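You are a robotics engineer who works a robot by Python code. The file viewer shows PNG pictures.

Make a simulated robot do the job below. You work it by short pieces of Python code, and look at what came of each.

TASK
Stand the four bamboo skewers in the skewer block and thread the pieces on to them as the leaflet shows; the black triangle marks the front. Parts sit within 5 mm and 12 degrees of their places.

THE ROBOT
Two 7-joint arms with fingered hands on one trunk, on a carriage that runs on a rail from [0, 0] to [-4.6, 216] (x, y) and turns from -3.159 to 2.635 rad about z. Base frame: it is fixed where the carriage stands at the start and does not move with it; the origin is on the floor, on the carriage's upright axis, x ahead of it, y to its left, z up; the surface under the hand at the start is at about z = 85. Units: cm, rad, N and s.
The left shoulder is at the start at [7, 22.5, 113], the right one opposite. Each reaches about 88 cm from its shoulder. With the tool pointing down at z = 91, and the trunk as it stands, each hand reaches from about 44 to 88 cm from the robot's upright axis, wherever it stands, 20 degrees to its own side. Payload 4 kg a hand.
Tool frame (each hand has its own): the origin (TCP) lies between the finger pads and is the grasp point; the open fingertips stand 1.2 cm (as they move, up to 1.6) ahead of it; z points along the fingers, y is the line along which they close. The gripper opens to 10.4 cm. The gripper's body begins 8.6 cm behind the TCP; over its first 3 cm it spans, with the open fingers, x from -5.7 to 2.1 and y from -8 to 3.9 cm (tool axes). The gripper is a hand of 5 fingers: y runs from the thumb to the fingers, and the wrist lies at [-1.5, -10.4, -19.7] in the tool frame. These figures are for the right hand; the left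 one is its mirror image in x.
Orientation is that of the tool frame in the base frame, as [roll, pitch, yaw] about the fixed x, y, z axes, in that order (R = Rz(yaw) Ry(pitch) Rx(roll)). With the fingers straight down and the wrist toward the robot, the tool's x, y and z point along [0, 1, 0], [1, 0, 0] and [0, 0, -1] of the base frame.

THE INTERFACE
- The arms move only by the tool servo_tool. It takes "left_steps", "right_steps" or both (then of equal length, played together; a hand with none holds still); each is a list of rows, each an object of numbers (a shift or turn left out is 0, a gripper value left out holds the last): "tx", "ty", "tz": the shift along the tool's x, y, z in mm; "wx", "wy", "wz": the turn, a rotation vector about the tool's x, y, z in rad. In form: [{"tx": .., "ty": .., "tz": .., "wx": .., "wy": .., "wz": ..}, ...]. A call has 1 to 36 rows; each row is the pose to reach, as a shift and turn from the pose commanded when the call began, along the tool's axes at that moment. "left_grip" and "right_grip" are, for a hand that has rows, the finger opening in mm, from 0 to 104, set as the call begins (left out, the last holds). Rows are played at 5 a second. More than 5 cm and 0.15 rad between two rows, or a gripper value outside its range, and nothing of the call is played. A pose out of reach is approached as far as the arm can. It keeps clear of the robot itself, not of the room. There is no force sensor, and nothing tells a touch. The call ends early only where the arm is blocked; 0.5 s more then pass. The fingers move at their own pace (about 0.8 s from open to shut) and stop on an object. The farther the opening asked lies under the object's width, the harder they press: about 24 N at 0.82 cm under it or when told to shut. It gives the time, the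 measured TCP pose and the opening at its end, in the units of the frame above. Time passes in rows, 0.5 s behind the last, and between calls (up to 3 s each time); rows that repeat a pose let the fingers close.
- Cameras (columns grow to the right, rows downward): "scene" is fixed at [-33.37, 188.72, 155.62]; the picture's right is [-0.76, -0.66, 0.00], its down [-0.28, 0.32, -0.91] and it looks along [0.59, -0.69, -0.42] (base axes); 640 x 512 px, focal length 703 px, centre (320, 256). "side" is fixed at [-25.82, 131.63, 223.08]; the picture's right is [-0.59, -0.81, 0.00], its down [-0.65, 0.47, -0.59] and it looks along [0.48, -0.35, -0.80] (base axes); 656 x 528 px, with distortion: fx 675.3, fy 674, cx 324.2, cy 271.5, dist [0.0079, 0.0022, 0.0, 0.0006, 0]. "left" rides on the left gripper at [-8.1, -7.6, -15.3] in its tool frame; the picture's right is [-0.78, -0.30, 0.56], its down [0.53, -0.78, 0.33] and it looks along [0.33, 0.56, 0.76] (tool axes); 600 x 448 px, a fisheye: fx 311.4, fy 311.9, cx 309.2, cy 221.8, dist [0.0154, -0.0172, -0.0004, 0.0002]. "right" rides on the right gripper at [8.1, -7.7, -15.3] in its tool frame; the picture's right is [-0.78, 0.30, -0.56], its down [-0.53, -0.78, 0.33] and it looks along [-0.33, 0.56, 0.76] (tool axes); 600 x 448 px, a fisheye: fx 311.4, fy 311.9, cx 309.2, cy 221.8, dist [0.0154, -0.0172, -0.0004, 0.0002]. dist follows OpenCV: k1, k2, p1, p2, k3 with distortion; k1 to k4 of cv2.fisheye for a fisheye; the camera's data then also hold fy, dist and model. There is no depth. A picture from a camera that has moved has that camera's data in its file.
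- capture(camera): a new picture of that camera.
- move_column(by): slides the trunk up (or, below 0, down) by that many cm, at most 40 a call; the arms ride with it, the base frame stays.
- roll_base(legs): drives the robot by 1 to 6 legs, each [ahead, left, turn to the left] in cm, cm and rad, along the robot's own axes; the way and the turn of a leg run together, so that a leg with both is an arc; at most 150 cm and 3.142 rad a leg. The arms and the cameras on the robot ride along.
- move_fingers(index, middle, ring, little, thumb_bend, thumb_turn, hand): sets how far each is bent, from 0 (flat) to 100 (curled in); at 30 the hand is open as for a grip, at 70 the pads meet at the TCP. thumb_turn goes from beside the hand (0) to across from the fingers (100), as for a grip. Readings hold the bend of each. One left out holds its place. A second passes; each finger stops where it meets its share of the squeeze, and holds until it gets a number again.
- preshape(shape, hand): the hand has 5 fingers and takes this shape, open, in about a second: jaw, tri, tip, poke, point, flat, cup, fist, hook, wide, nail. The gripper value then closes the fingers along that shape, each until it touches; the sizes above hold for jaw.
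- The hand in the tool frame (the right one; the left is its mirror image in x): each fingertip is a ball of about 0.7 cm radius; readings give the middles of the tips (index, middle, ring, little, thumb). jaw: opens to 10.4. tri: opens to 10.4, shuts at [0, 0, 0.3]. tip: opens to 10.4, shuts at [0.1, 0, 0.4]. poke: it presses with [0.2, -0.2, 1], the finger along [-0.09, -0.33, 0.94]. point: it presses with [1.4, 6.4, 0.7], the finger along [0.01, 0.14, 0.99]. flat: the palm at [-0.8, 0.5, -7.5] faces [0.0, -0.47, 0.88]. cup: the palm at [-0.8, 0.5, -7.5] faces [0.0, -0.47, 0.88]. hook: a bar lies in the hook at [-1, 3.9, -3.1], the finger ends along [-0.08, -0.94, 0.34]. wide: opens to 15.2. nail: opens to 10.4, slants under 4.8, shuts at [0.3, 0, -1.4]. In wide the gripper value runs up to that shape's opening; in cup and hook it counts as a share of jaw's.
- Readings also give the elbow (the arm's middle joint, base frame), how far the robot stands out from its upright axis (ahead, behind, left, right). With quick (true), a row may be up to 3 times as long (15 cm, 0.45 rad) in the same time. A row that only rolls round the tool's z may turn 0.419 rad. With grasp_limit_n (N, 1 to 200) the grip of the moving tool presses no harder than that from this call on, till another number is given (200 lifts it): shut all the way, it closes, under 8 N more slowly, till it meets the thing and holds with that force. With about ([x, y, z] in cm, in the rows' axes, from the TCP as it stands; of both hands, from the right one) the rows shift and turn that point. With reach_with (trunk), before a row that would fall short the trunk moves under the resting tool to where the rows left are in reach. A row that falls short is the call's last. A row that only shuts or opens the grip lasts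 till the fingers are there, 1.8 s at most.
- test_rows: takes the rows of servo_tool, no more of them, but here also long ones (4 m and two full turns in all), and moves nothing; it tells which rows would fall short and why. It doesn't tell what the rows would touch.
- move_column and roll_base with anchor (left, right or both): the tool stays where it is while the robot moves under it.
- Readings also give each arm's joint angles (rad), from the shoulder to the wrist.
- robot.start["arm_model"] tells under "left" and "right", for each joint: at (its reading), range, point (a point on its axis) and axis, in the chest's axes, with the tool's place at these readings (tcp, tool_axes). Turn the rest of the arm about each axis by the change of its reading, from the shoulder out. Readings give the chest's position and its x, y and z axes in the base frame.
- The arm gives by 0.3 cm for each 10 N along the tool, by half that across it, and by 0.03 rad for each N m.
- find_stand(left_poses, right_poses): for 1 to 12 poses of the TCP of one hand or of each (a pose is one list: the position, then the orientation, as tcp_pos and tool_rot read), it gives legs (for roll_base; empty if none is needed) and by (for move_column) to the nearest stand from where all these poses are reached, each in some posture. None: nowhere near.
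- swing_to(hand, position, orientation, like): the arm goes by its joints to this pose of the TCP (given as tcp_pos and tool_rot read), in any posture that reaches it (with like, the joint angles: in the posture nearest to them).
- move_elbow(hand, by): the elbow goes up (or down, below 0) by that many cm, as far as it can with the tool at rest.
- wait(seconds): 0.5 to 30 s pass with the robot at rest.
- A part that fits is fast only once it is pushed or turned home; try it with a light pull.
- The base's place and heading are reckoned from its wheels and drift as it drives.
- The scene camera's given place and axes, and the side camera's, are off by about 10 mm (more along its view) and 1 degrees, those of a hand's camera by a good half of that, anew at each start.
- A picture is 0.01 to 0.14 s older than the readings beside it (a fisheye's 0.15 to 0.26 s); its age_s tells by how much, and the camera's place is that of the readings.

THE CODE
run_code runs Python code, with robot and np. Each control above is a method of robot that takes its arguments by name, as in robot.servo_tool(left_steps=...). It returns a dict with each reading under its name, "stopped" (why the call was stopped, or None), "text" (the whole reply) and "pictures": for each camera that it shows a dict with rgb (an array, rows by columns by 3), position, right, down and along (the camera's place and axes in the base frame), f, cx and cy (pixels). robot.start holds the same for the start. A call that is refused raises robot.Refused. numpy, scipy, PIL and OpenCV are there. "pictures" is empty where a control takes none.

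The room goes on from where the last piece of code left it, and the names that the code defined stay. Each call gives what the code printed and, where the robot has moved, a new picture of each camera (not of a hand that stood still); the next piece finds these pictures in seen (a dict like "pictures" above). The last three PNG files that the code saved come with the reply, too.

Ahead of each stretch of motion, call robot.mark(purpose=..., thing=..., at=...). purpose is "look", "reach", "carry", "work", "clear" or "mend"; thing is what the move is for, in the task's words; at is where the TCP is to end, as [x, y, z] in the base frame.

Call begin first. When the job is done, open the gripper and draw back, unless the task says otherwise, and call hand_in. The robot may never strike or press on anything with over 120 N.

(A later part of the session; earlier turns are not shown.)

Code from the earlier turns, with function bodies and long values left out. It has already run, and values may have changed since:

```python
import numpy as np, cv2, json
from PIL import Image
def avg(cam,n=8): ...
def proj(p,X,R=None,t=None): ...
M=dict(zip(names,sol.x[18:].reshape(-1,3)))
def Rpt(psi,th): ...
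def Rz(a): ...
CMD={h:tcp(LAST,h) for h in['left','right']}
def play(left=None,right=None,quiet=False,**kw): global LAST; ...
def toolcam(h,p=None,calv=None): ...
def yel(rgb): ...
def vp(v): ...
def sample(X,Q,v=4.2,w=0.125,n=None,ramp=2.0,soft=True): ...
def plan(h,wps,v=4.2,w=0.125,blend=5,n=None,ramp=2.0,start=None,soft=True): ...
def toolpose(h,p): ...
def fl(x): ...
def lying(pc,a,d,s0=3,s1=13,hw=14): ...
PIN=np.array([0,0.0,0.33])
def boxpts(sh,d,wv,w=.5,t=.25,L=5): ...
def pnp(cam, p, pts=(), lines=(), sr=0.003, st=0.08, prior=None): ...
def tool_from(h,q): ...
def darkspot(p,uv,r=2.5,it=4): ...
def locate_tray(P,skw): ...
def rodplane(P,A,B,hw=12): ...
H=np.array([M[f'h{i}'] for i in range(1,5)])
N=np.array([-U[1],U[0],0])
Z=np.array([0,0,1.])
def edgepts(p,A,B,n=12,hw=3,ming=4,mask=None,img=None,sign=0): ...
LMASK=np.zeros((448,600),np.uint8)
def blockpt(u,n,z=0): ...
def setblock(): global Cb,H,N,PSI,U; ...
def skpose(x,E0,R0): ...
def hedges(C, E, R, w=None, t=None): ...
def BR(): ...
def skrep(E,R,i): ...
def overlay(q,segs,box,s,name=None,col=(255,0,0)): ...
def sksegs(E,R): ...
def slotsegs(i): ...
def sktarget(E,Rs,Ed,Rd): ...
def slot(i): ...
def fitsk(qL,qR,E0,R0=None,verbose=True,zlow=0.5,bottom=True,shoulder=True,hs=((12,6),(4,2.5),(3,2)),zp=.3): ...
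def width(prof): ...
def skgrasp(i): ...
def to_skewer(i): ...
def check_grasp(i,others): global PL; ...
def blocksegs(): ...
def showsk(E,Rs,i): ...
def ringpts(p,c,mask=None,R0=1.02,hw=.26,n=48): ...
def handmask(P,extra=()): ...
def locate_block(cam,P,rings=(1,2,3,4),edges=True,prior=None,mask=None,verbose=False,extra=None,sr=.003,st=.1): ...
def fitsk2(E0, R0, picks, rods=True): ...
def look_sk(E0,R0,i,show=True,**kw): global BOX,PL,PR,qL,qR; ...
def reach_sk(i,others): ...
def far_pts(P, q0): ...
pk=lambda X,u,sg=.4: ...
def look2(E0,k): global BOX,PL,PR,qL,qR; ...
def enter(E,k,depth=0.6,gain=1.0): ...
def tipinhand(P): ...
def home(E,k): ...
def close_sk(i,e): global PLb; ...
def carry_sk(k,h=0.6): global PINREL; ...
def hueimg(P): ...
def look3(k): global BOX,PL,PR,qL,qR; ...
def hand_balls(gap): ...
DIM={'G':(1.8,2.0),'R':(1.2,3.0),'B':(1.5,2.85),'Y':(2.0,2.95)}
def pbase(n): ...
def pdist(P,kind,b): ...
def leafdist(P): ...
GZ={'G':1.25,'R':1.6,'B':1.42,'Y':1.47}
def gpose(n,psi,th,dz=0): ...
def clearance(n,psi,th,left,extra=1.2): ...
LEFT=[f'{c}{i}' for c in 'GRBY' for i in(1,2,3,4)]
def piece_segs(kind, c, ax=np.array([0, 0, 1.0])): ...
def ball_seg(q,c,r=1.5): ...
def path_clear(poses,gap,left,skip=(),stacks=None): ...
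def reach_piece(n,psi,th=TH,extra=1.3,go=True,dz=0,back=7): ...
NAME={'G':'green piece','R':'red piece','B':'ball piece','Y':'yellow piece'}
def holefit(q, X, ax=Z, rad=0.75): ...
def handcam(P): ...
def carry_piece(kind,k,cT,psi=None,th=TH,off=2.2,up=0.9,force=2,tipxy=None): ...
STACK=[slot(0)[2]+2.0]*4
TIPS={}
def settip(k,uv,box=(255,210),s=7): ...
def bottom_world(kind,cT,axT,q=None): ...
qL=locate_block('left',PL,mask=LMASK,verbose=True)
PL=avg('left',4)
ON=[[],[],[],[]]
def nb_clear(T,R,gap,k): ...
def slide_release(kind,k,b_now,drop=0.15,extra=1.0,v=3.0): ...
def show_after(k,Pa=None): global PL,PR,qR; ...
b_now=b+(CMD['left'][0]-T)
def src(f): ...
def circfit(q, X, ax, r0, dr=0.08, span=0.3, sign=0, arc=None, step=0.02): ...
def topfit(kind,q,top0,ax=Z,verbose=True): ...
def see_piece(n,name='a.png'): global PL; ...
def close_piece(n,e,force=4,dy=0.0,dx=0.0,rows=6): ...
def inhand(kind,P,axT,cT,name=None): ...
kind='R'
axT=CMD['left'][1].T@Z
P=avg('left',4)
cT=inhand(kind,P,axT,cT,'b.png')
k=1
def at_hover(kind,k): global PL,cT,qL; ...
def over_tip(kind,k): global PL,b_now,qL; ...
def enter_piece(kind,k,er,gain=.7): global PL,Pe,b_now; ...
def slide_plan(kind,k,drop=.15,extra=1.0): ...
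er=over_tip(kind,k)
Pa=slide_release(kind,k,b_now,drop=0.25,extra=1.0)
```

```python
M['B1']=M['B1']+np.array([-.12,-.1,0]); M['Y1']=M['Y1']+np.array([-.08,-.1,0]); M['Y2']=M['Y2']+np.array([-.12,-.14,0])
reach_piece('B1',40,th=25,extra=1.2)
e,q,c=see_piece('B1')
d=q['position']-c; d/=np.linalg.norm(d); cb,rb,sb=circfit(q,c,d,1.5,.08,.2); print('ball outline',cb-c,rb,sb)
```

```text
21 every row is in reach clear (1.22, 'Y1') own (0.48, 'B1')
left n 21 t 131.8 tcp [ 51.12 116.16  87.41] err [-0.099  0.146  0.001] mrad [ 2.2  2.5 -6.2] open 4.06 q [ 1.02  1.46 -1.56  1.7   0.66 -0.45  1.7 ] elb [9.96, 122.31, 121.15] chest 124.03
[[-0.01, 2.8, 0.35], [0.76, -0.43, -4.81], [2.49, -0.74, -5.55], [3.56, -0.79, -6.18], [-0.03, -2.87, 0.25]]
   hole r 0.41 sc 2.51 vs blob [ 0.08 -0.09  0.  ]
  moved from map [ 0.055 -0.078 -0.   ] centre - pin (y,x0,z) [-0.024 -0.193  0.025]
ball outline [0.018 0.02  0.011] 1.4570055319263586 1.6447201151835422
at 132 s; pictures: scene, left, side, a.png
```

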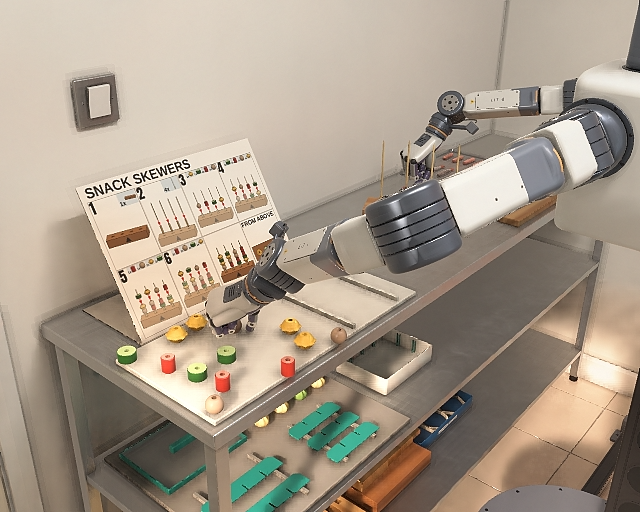

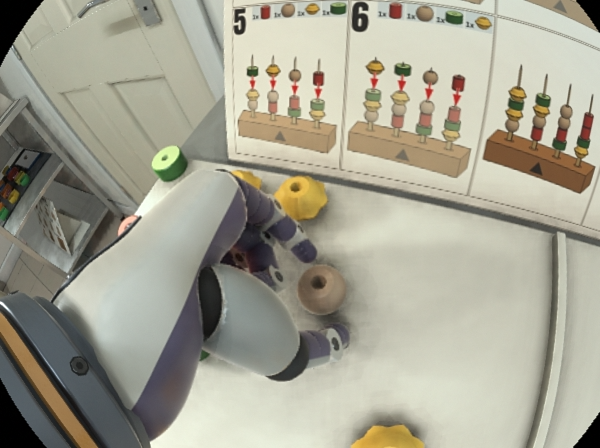

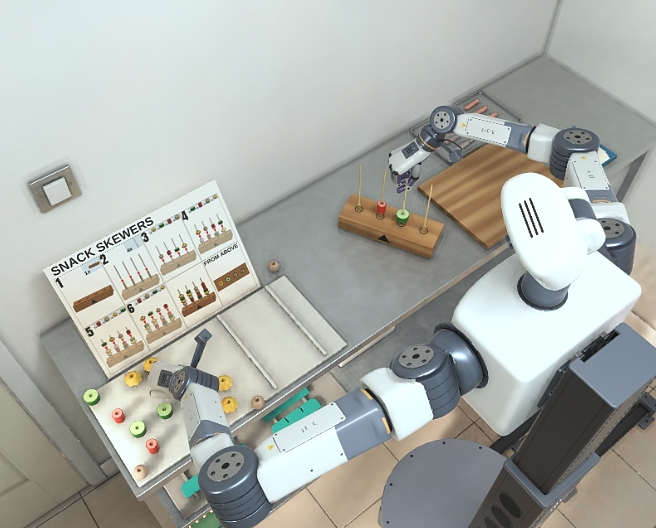

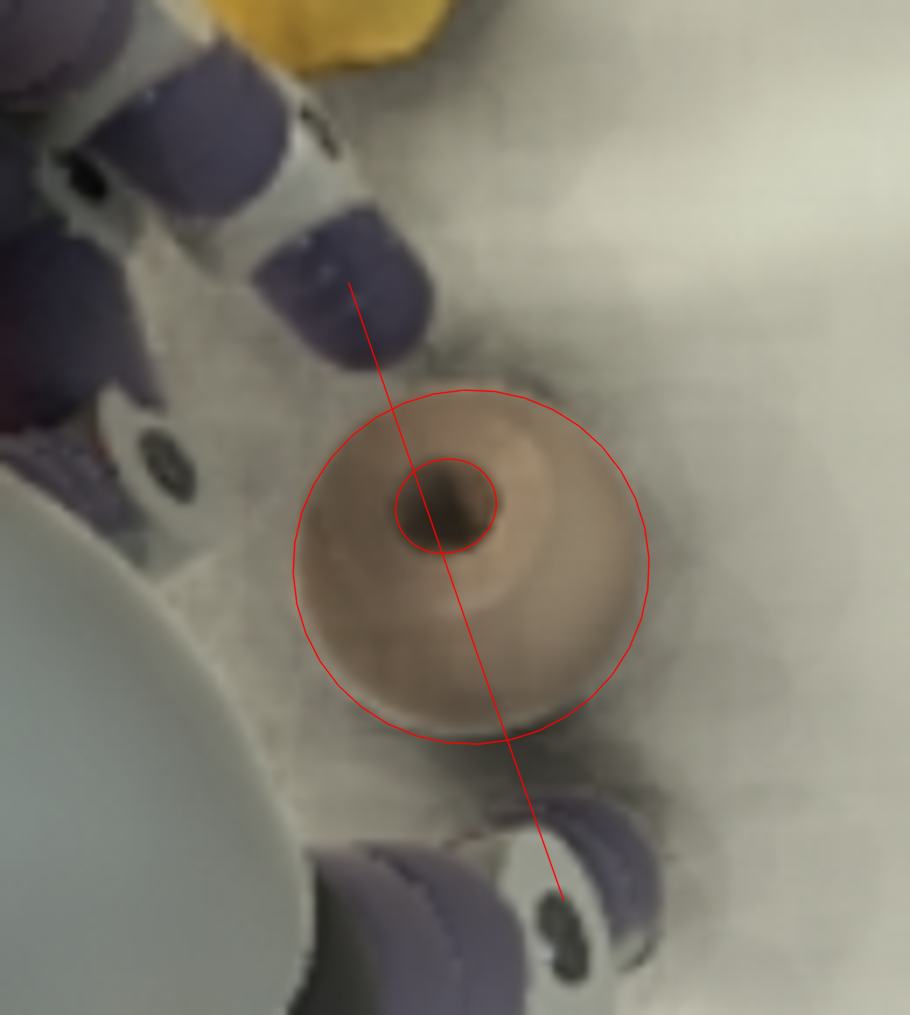

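```python
def grip(n,e,force=4,dx=None,dy=0.0,rows=6):
    global kind,axT,cT,P
    x0=np.cross(Z,CMD['left'][1][:,1]); dx=np.clip((e@x0)*.5,-.06,.06) if dx is None else dx
    close_piece(n,e,force=force,dx=dx,dy=dy,rows=rows)
    kind=n[0]; axT=CMD['left'][1].T@Z; cT=PIN-axT*(GZ[kind]-DIM[kind][1]/2)
    P=avg('left',4); cT=inhand(kind,P,axT,cT,'b.png'); LEFT.remove(n)
def balltilt(P,c0):
    tc=toolcam('left',P); d=tc['position']-c0; d/=np.linalg.norm(d); cb,rb,sb=circfit(tc,c0,d,1.46,.05,.2)
    x0=np.cross(axT,[0,1,0]); dd=cb-c0; dd=dd-d*(dd@axT)/(d@axT); print('   outline centre - hole-based centre (y,x0)',np.array([dd[1],dd@x0]),'r',round(rb,2),'sc',round(sb,2)); return c0+dd
grip('B1',e,force=3)
cb=balltilt(P,cT)
```

```text
left n 6 t 133.3 tcp [ 51.29 116.01  87.44] err [-0.111  0.174  0.011] mrad [ 2.2  2.5 -4.2] open 2.07 q [ 1.02  1.46 -1.56  1.7   0.67 -0.46  1.7 ] elb [10.3, 122.07, 120.7] chest 124.03
  shift [ 0.182 -0.177  0.02 ] tips [-0.03  1.92  0.42 -0.06 -1.68  0.27] gap 3.5999999999999996
   hole r 0.40 sc 2.80 vs blob [-0.03  0.    0.02]
   in hand (y,x0,ax) [0.082 0.19  0.005]
   outline centre - hole-based centre (y,x0) [ 0.139 -0.009] r 1.41 sc 1.83
at 133 s; pictures: scene, left, side, b.png
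```

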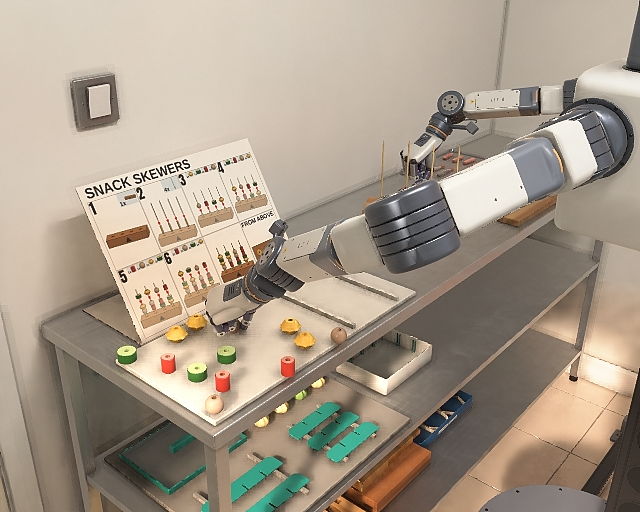

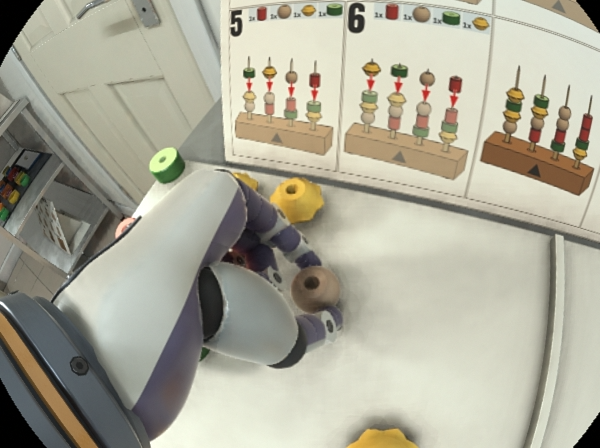

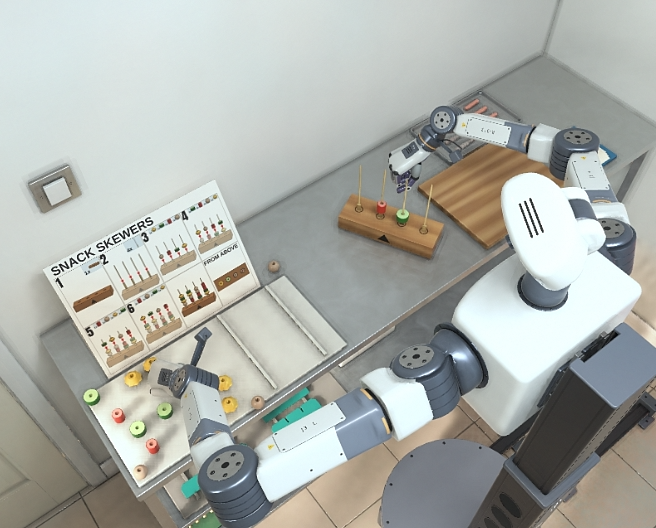

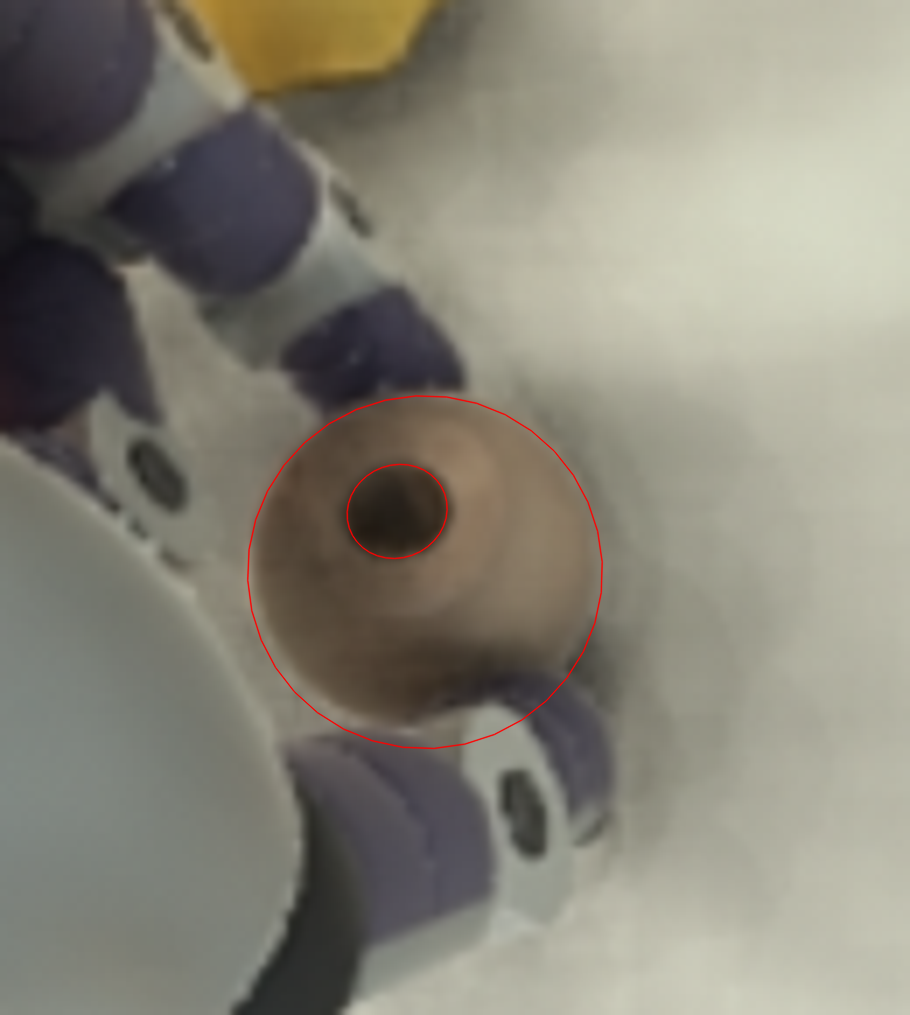

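```python
P0=P; P1=avg('left',4); c1=inhand(kind,P1,axT,cT); balltilt(P1,c1)
k=0
robot.mark(purpose='carry',thing=NAME[kind],at=fl(np.r_[H[k][:2],STACK[k]+2]))
T,R=CMD['left']; r=play(left=[(T+.2*Z,R),(T+.45*Z,R),(T+.6*Z,R)],grasp_limit_n=2); print(r['left_fingertips'][0],r['left_fingertips'][4])
P2=avg('left',4); c2_=inhand(kind,P2,axT,cT,'b.png'); balltilt(P2,c2_)
Image.fromarray(np.hstack([np.array(Image.fromarray(p['rgb']).crop((275,240,360,340)).resize((595,700),Image.BICUBIC)) for p in (P0,P1,P2)])).save('a.png')
```

```text
hole r 0.40 sc 2.80 vs blob [-0.03  0.    0.02]
   in hand (y,x0,ax) [0.082 0.188 0.005]
   outline centre - hole-based centre (y,x0) [0.161 0.   ] r 1.41 sc 1.83
left n 3 t 134.2 tcp [ 51.35 115.94  88.11] err [-0.051  0.104  0.081] mrad [ 2.2  2.5 -4.2] open 1.99 q [ 1.03  1.47 -1.55  1.71  0.69 -0.47  1.68] elb [9.92, 122.26, 121.06] chest 124.03
[-0.03, 1.92, 0.42] [-0.06, -1.68, 0.27]
   hole r 0.39 sc 2.69 vs blob [-0.05 -0.01  0.03]
   in hand (y,x0,ax) [0.111 0.164 0.005]
   outline centre - hole-based centre (y,x0) [ 0.14  -0.014] r 1.42 sc 1.98
at 134 s; pictures: scene, left, side, b.png, a.png
```

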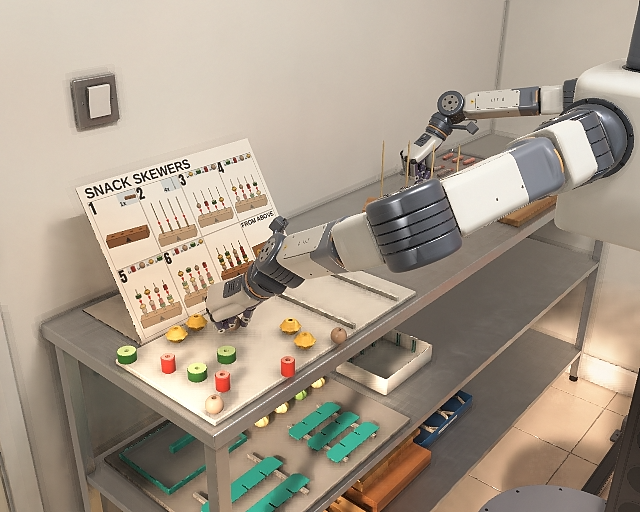

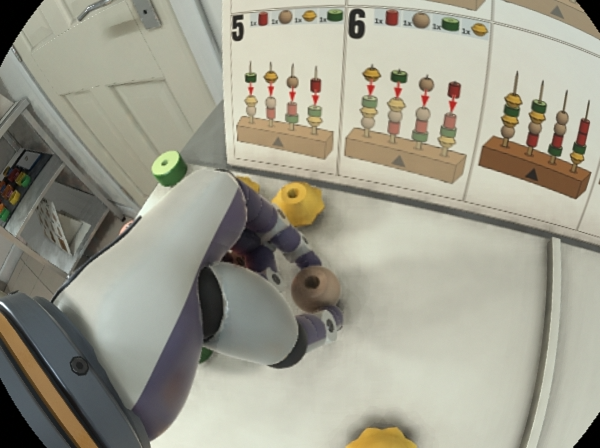

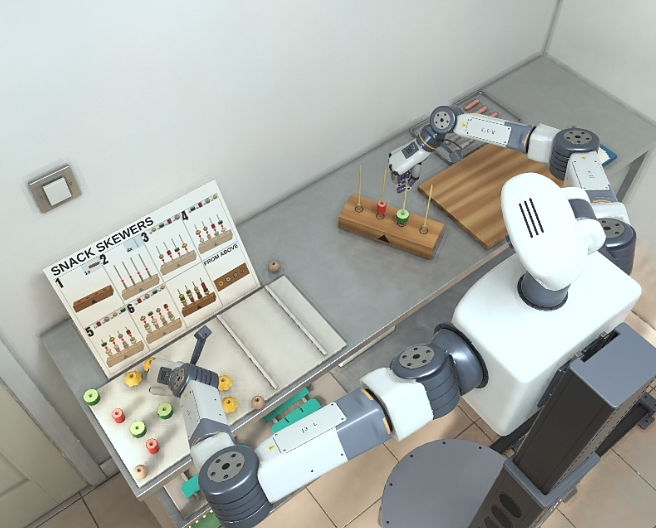

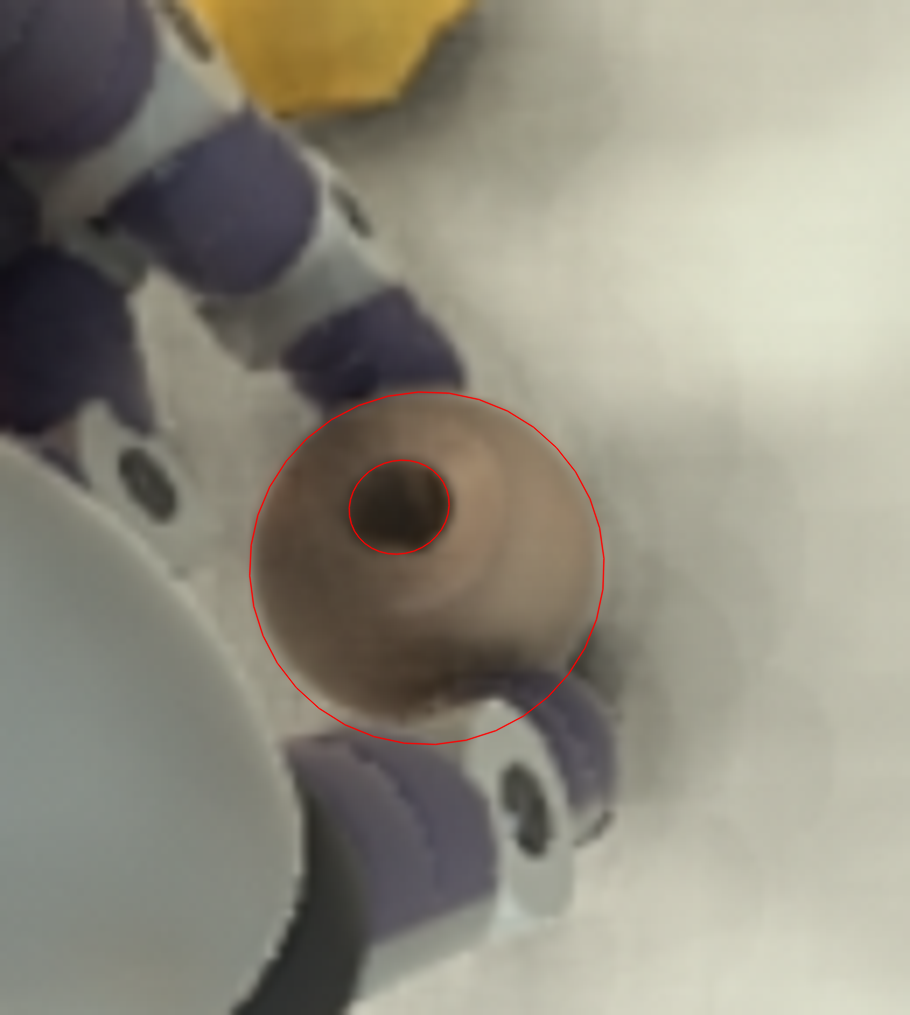

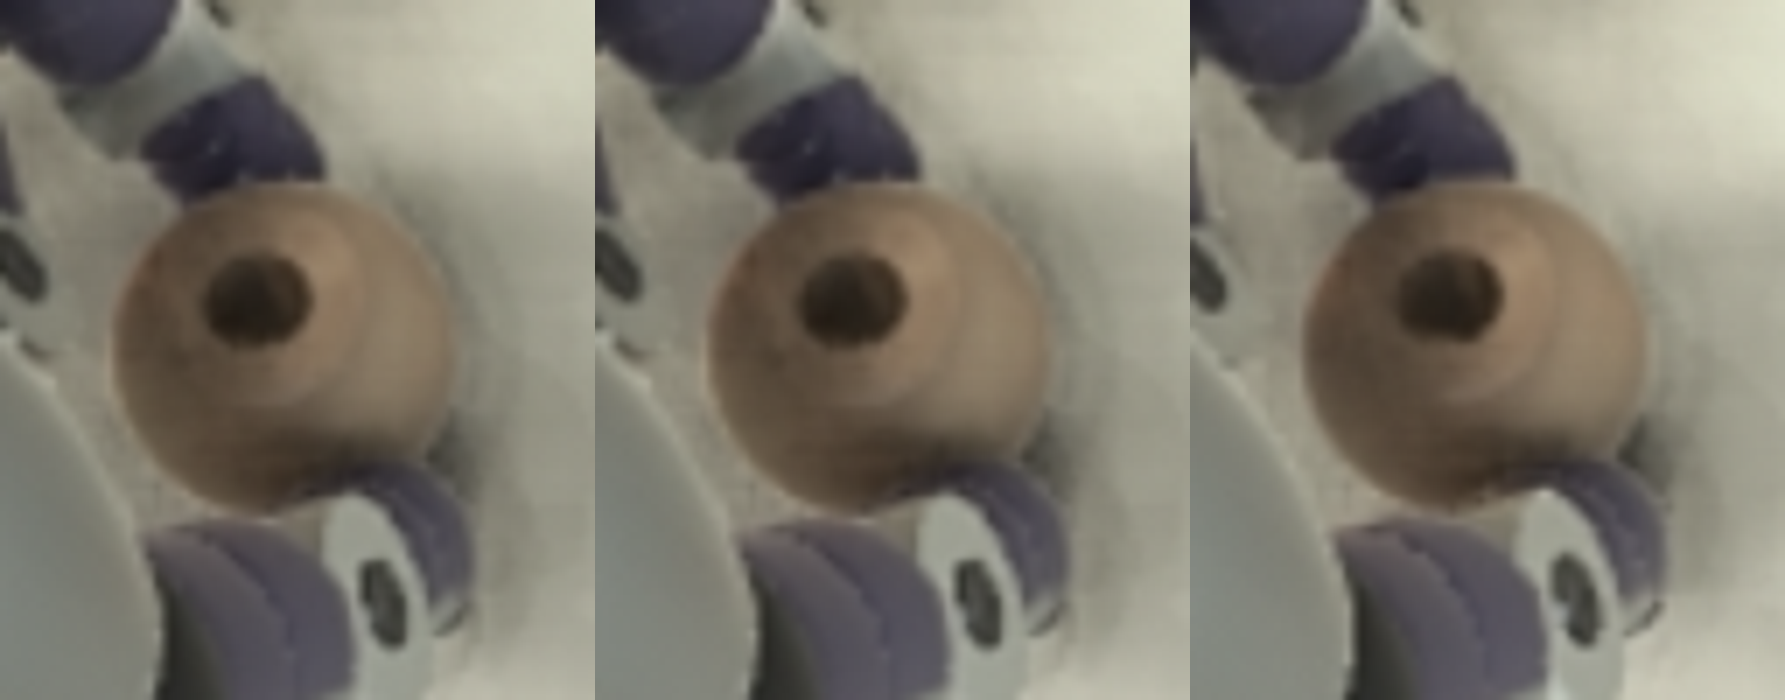

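```python
DIM['B']=(1.48,2.4); TOPZ={'G':1.97,'R':3.0,'B':2.62,'Y':2.93}
cT=inhand(kind,P2,axT,PIN+np.array([0,.2,0])); balltilt(P2,cT)
carry_piece(kind,k,cT,tipxy=TIPS[k])
at_hover(kind,k); balltilt(PL,cT)
```

```text
hole r 0.40 sc 2.68 vs blob [-0.05 -0.01  0.02]
   in hand (y,x0,ax) [ 0.211  0.175 -0.   ]
   outline centre - hole-based centre (y,x0) [ 0.04  -0.024] r 1.43 sc 1.97
20 every row is in reach clear (2.78, 'sk1')
left n 20 t 138.4 tcp [ 62.85  56.45 109.04] err [-0.02  -0.033 -0.012] mrad [-2.5 -3.   5.6] open 1.99 q [ 1.48  0.09 -1.4   1.44  0.73 -1.51  1.95] elb [39.28, 89.92, 121.67] chest 124.21
  tips [-0.03  1.92  0.42  0.01 -1.77  0.34]
   hole r 0.40 sc 2.93 vs blob [-0.01 -0.    0.  ]
   in hand (y,x0,ax) [ 0.199  0.17  -0.   ]
   creep [-0.005 -0.012  0.002]
 ring1 39 0.08 edge 5 0.28 edge 14 0.35 edge 11 -0.07 edge 20 0.07 edge 9 0.17
   left [ 2.064  1.444 -2.038 -0.026  0.061  0.066] 5.22
   expected tip px [684.758 542.509] axis [0.001 0.    1.   ]
   outline centre - hole-based centre (y,x0) [ 0.004 -0.011] r 1.44 sc 2.33
at 138 s; pictures: scene, left, side, b.png
```

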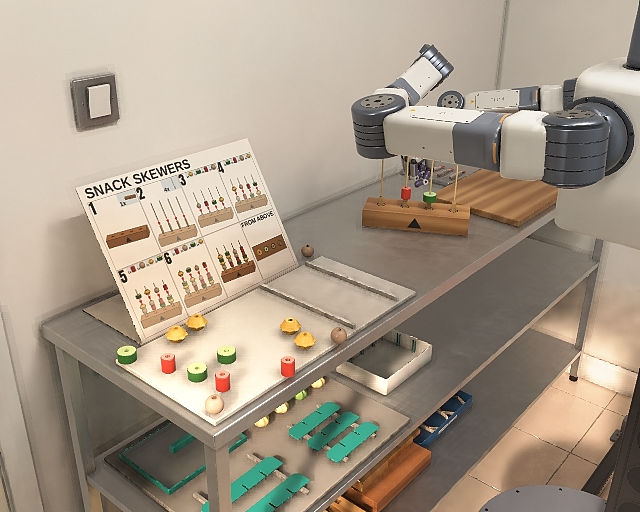

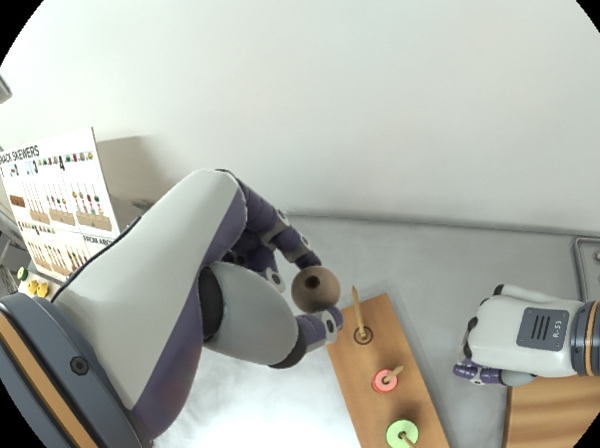

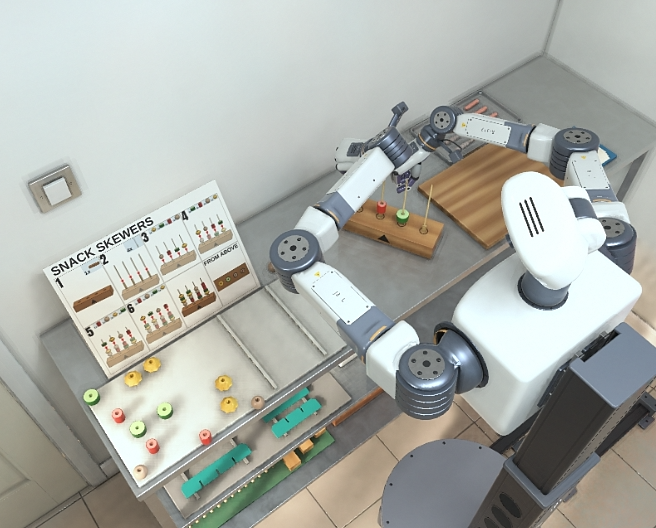

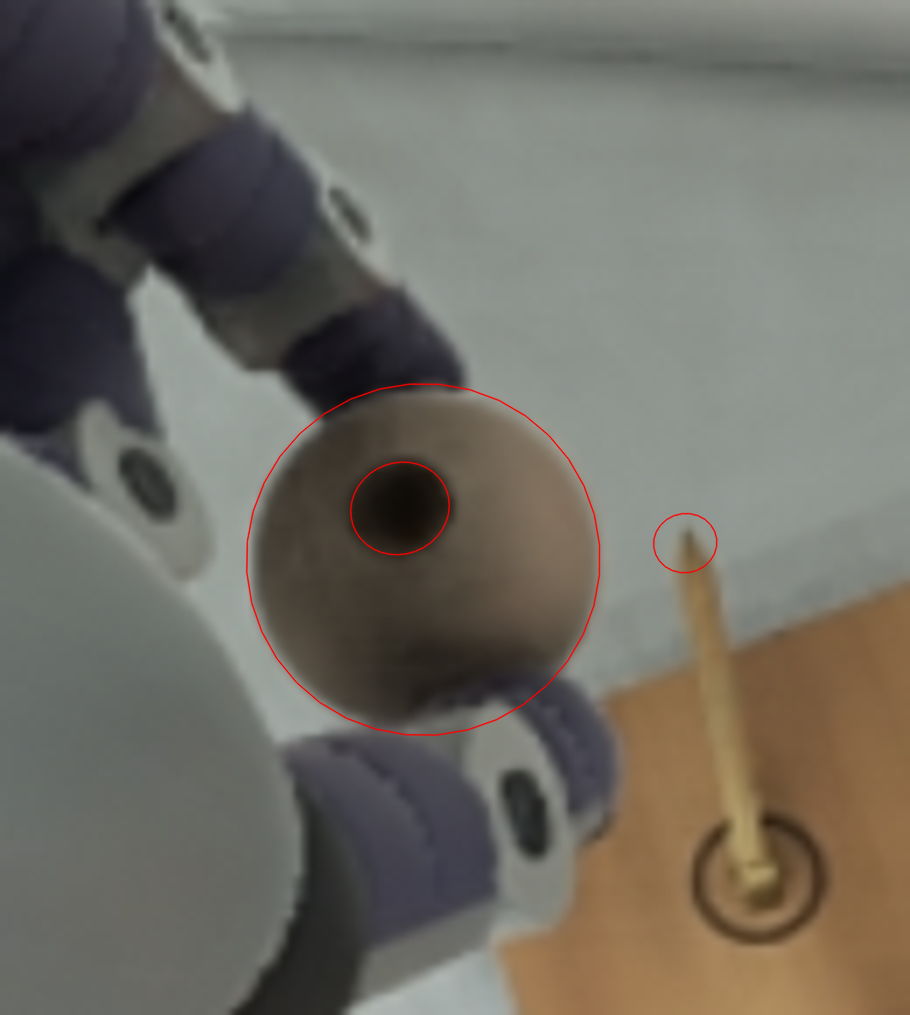

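```python
settip(k,(688,535))
er=over_tip(kind,k)
if np.hypot(*er[:2])<.22:
    enter_piece(kind,k,er); print(slide_plan(kind,k))
```

```text
tip 1 lean (u,n) [-0.039  0.475]
left n 6 t 139.8 tcp [ 64.1   54.59 108.45] err [-0.089  0.07   0.026] mrad [-5.6 -3.7  7.2] open 1.99 q [ 1.48  0.03 -1.4   1.33  0.71 -1.47  1.92] elb [39.58, 87.85, 121.21] chest 124.21
   bottom - tip (u,n,z) [-0.012 -0.04   0.284]
left n 7 t 141.5 tcp [ 64.23  54.56 104.49] err [-0.011  0.098  0.05 ] mrad [-5.6 -3.7  7.2] open 1.99 q [ 1.43  0.03 -1.45  1.32  0.67 -1.42  1.96] elb [38.86, 88.35, 119.45] chest 124.1
((0.94, 'R@2'), (0.5, 'R@2'))
at 142 s; pictures: scene, left, side, b.png
```

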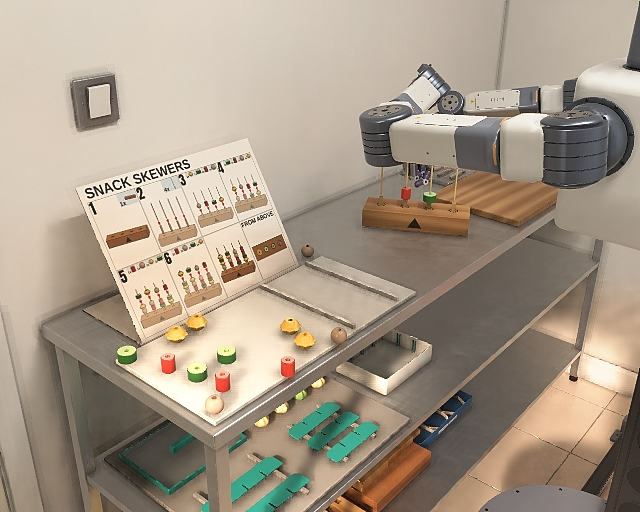

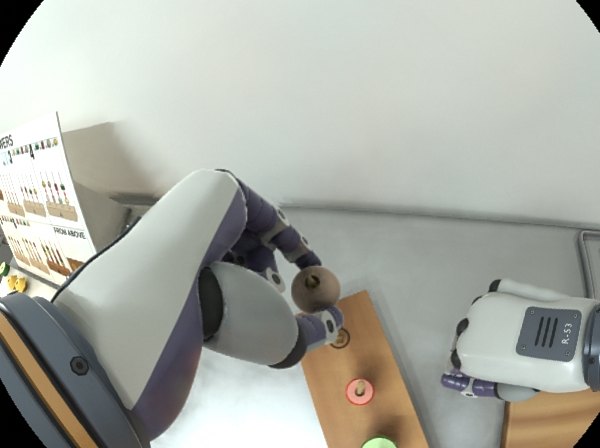

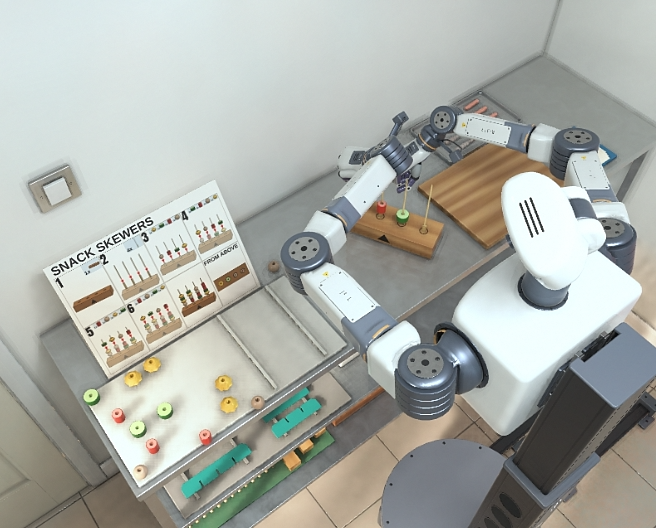

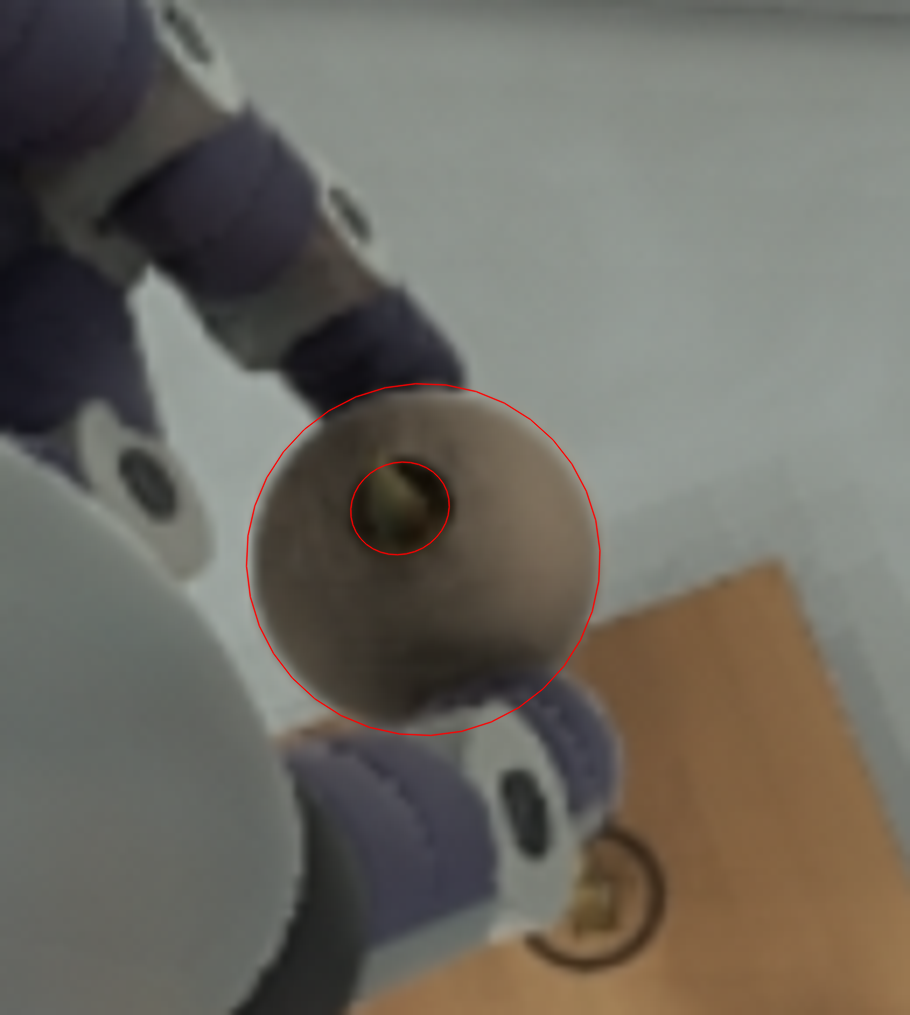

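```python
Pa=slide_release(kind,k,b_now,drop=0.3,extra=0.6); show_after(k,Pa)
```

```text
slide clear (0.97, 'R@2') open (0.71, 'R@2')
left n 8 t 143.4 tcp [64.38 54.34 93.53] err [-0.047  0.149  0.09 ] mrad [-5.6 -3.7  7.2] open 1.99 q [ 1.27  0.   -1.55  1.23  0.53 -1.27  2.04] elb [37.9, 86.87, 114.14] chest 123.77
   [-0.03, 1.92, 0.42] [0.01, -1.77, 0.34]
left n 1 t 144.7 tcp [64.37 54.33 93.55] err [-0.057  0.139  0.11 ] mrad [-5.6 -3.7  7.2] open 3.38 q [ 1.27  0.   -1.55  1.23  0.53 -1.27  2.04] elb [37.9, 86.87, 114.14] chest 123.77
at 145 s; pictures: scene, left, side, a.png
```

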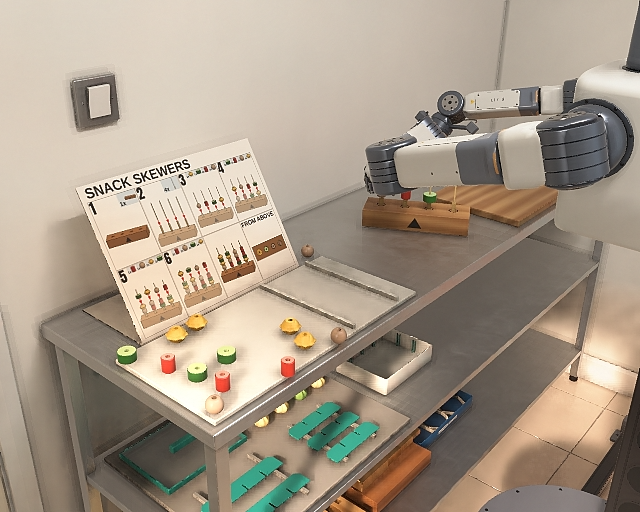

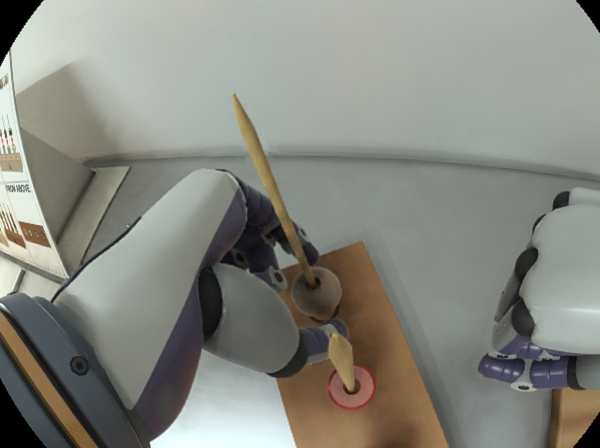

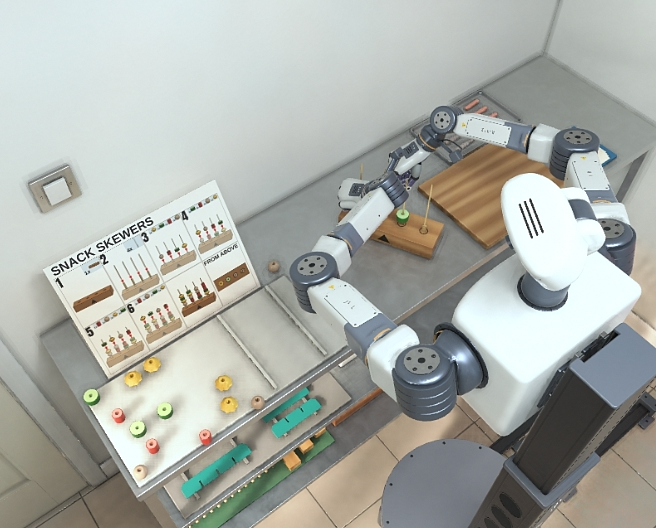

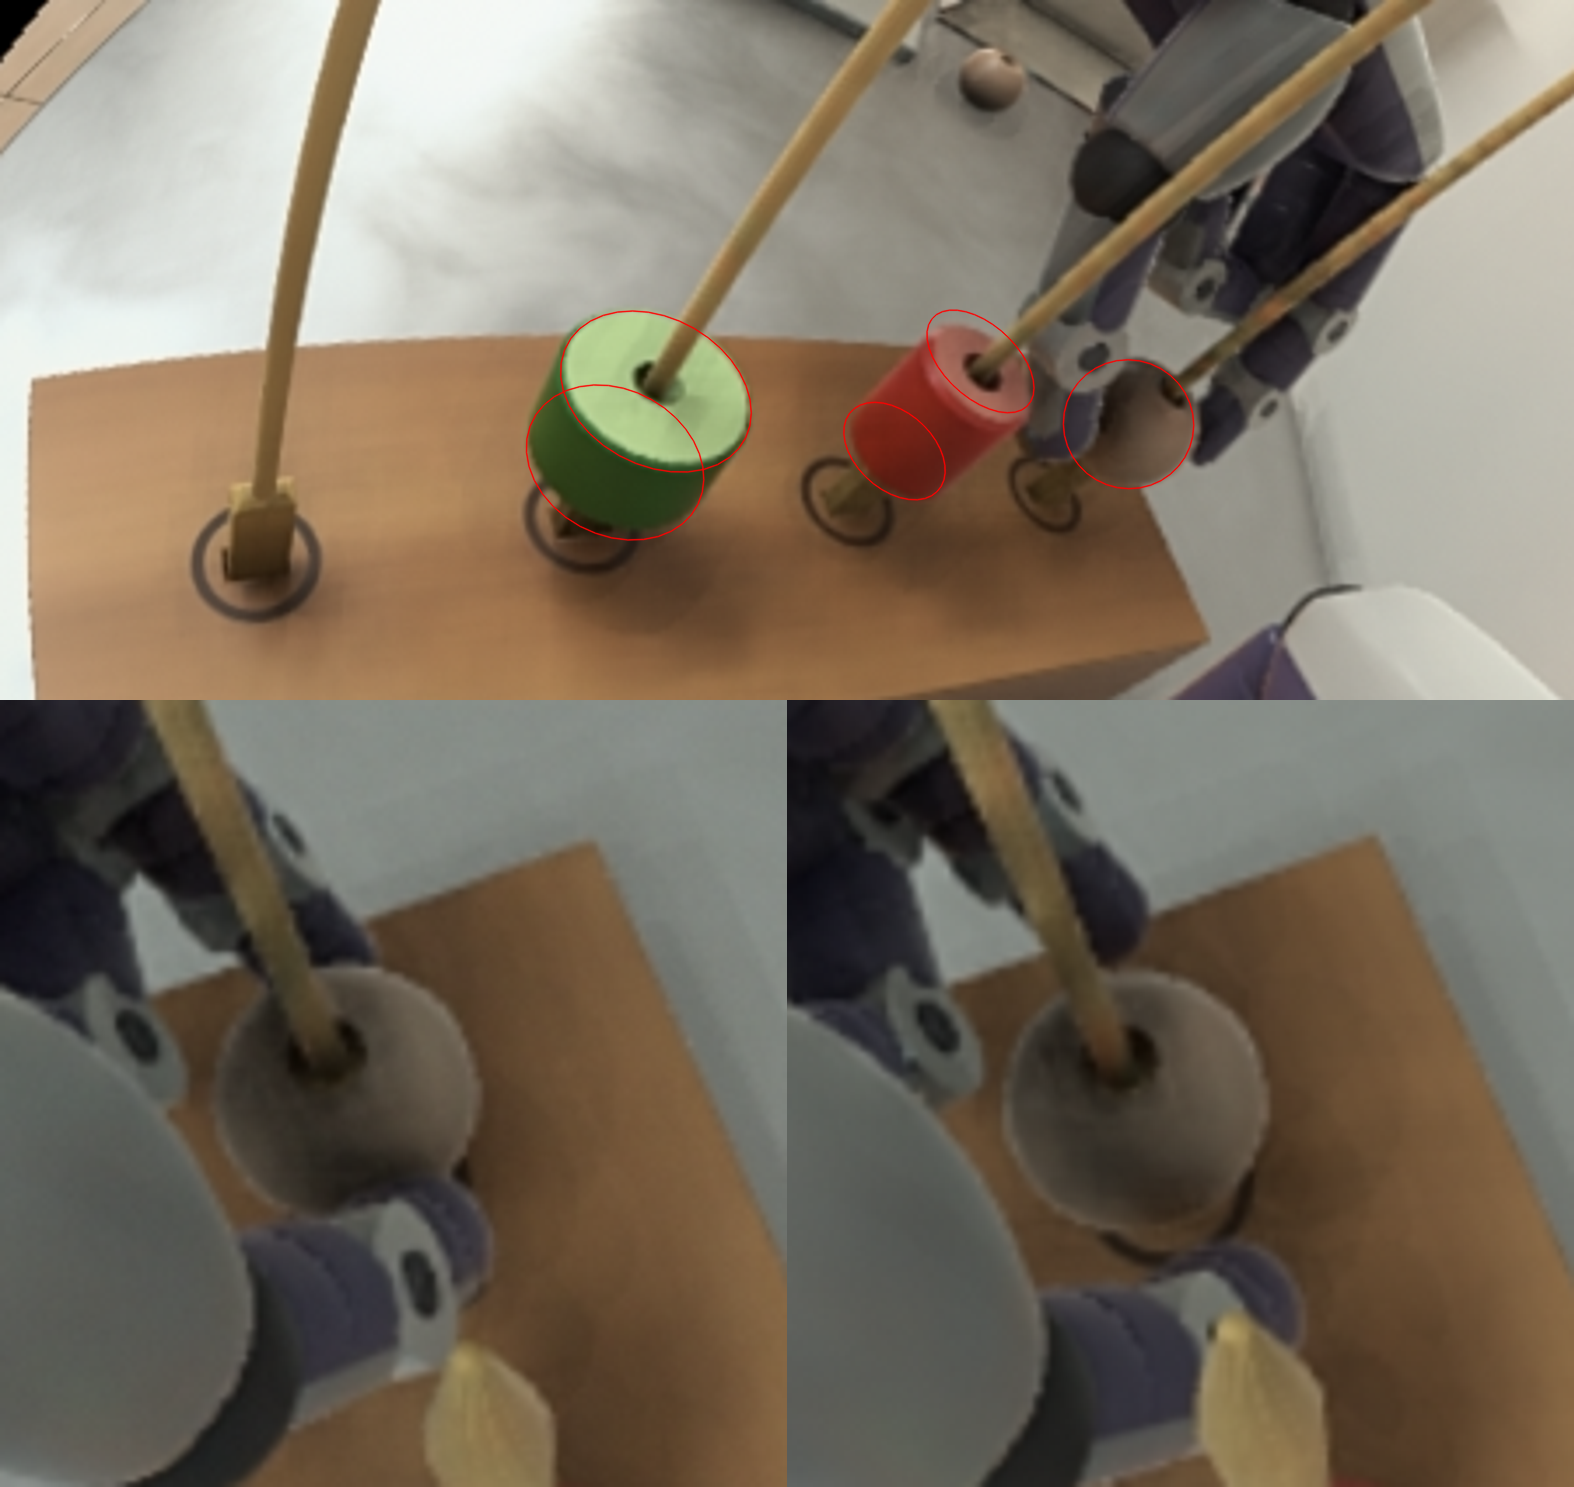

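```python
def place_pose(kind,k,psi,th,zb,c=None):
    R=Rpt(psi,th); c=PIN+[0,.15,0] if c is None else c
    return np.r_[slot(k)[:2],zb+DIM[kind][1]/2]-R@c,R
def scan(kind,k,psis,th=25,w=None):
    w=2*DIM[kind][0]-.5 if w is None else w
    for psi in psis:
        sl=min(nb_clear(*place_pose(kind,k,psi,th,z),w,k) for z in np.arange(STACK[k]+.3,107,1.))
        T,R=place_pose(kind,k,psi,th,STACK[k]+.3); print(kind,k,psi,'slide',sl,'open',nb_clear(T,R,w+1.2,k),'back N',min(nb_clear(T+s*(N+2/7*Z),R,w+1.2,k) for s in np.arange(0,7,.5)))
scan('Y',3,[6.5,12,29,46,51.5],w=3.0)
ON_=[list(o) for o in ON]; ST_=list(STACK)
print(STACK)
for kk in (0,1):
    scan('Y',kk,[6.5,12,29,46,51.5],w=3.0)
pL=reach_piece('Y4',23.5,go=False,extra=.7)
```

```text
Y 3 6.5 slide (0.92, 'sk4') open (0.58, 'sk3') back N (0.58, 'sk3')
Y 3 12 slide (0.96, 'sk4') open (0.59, 'sk3') back N (0.59, 'sk3')
Y 3 29 slide (1.06, 'sk4') open (0.85, 'G@3') back N (0.85, 'G@3')
Y 3 46 slide (1.09, 'sk4') open (1.19, 'G@3') back N (1.19, 'G@3')
Y 3 51.5 slide (1.09, 'sk4') open (1.35, 'G@3') back N (1.35, 'G@3')
[np.float64(94.05332892612897), np.float64(94.65332892612896), np.float64(93.62332892612896), np.float64(91.65332892612896)]
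Y 0 6.5 slide (1.03, 'sk1') open (1.19, 'sk1') back N (1.19, 'sk1')
Y 0 12 slide (0.99, 'sk1') open (1.17, 'sk1') back N (1.17, 'sk1')
Y 0 29 slide (0.93, 'sk1') open (1.05, 'sk2') back N (1.05, 'sk2')
Y 0 46 slide (-0.01, 'sk2') open (-0.28, 'sk2') back N (-0.28, 'sk2')
Y 0 51.5 slide (-0.29, 'sk2') open (-0.58, 'sk2') back N (-0.58, 'sk2')
Y 1 6.5 slide (0.89, 'sk1') open (0.59, 'sk1') back N (0.53, 'sk1')
Y 1 12 slide (0.91, 'sk1') open (0.54, 'sk1') back N (0.54, 'sk1')
Y 1 29 slide (1.08, 'sk2') open (1.01, 'sk3') back N (1.01, 'sk3')
Y 1 46 slide (-0.07, 'sk3') open (-0.33, 'sk3') back N (-0.33, 'sk3')
Y 1 51.5 slide (-0.35, 'sk3') open (-0.63, 'sk3') back N (-0.63, 'sk3')
20 every row is in reach clear (1.05, 'Y3') own (0.23, 'Y4')
at 145 s; pictures: scene, side
```

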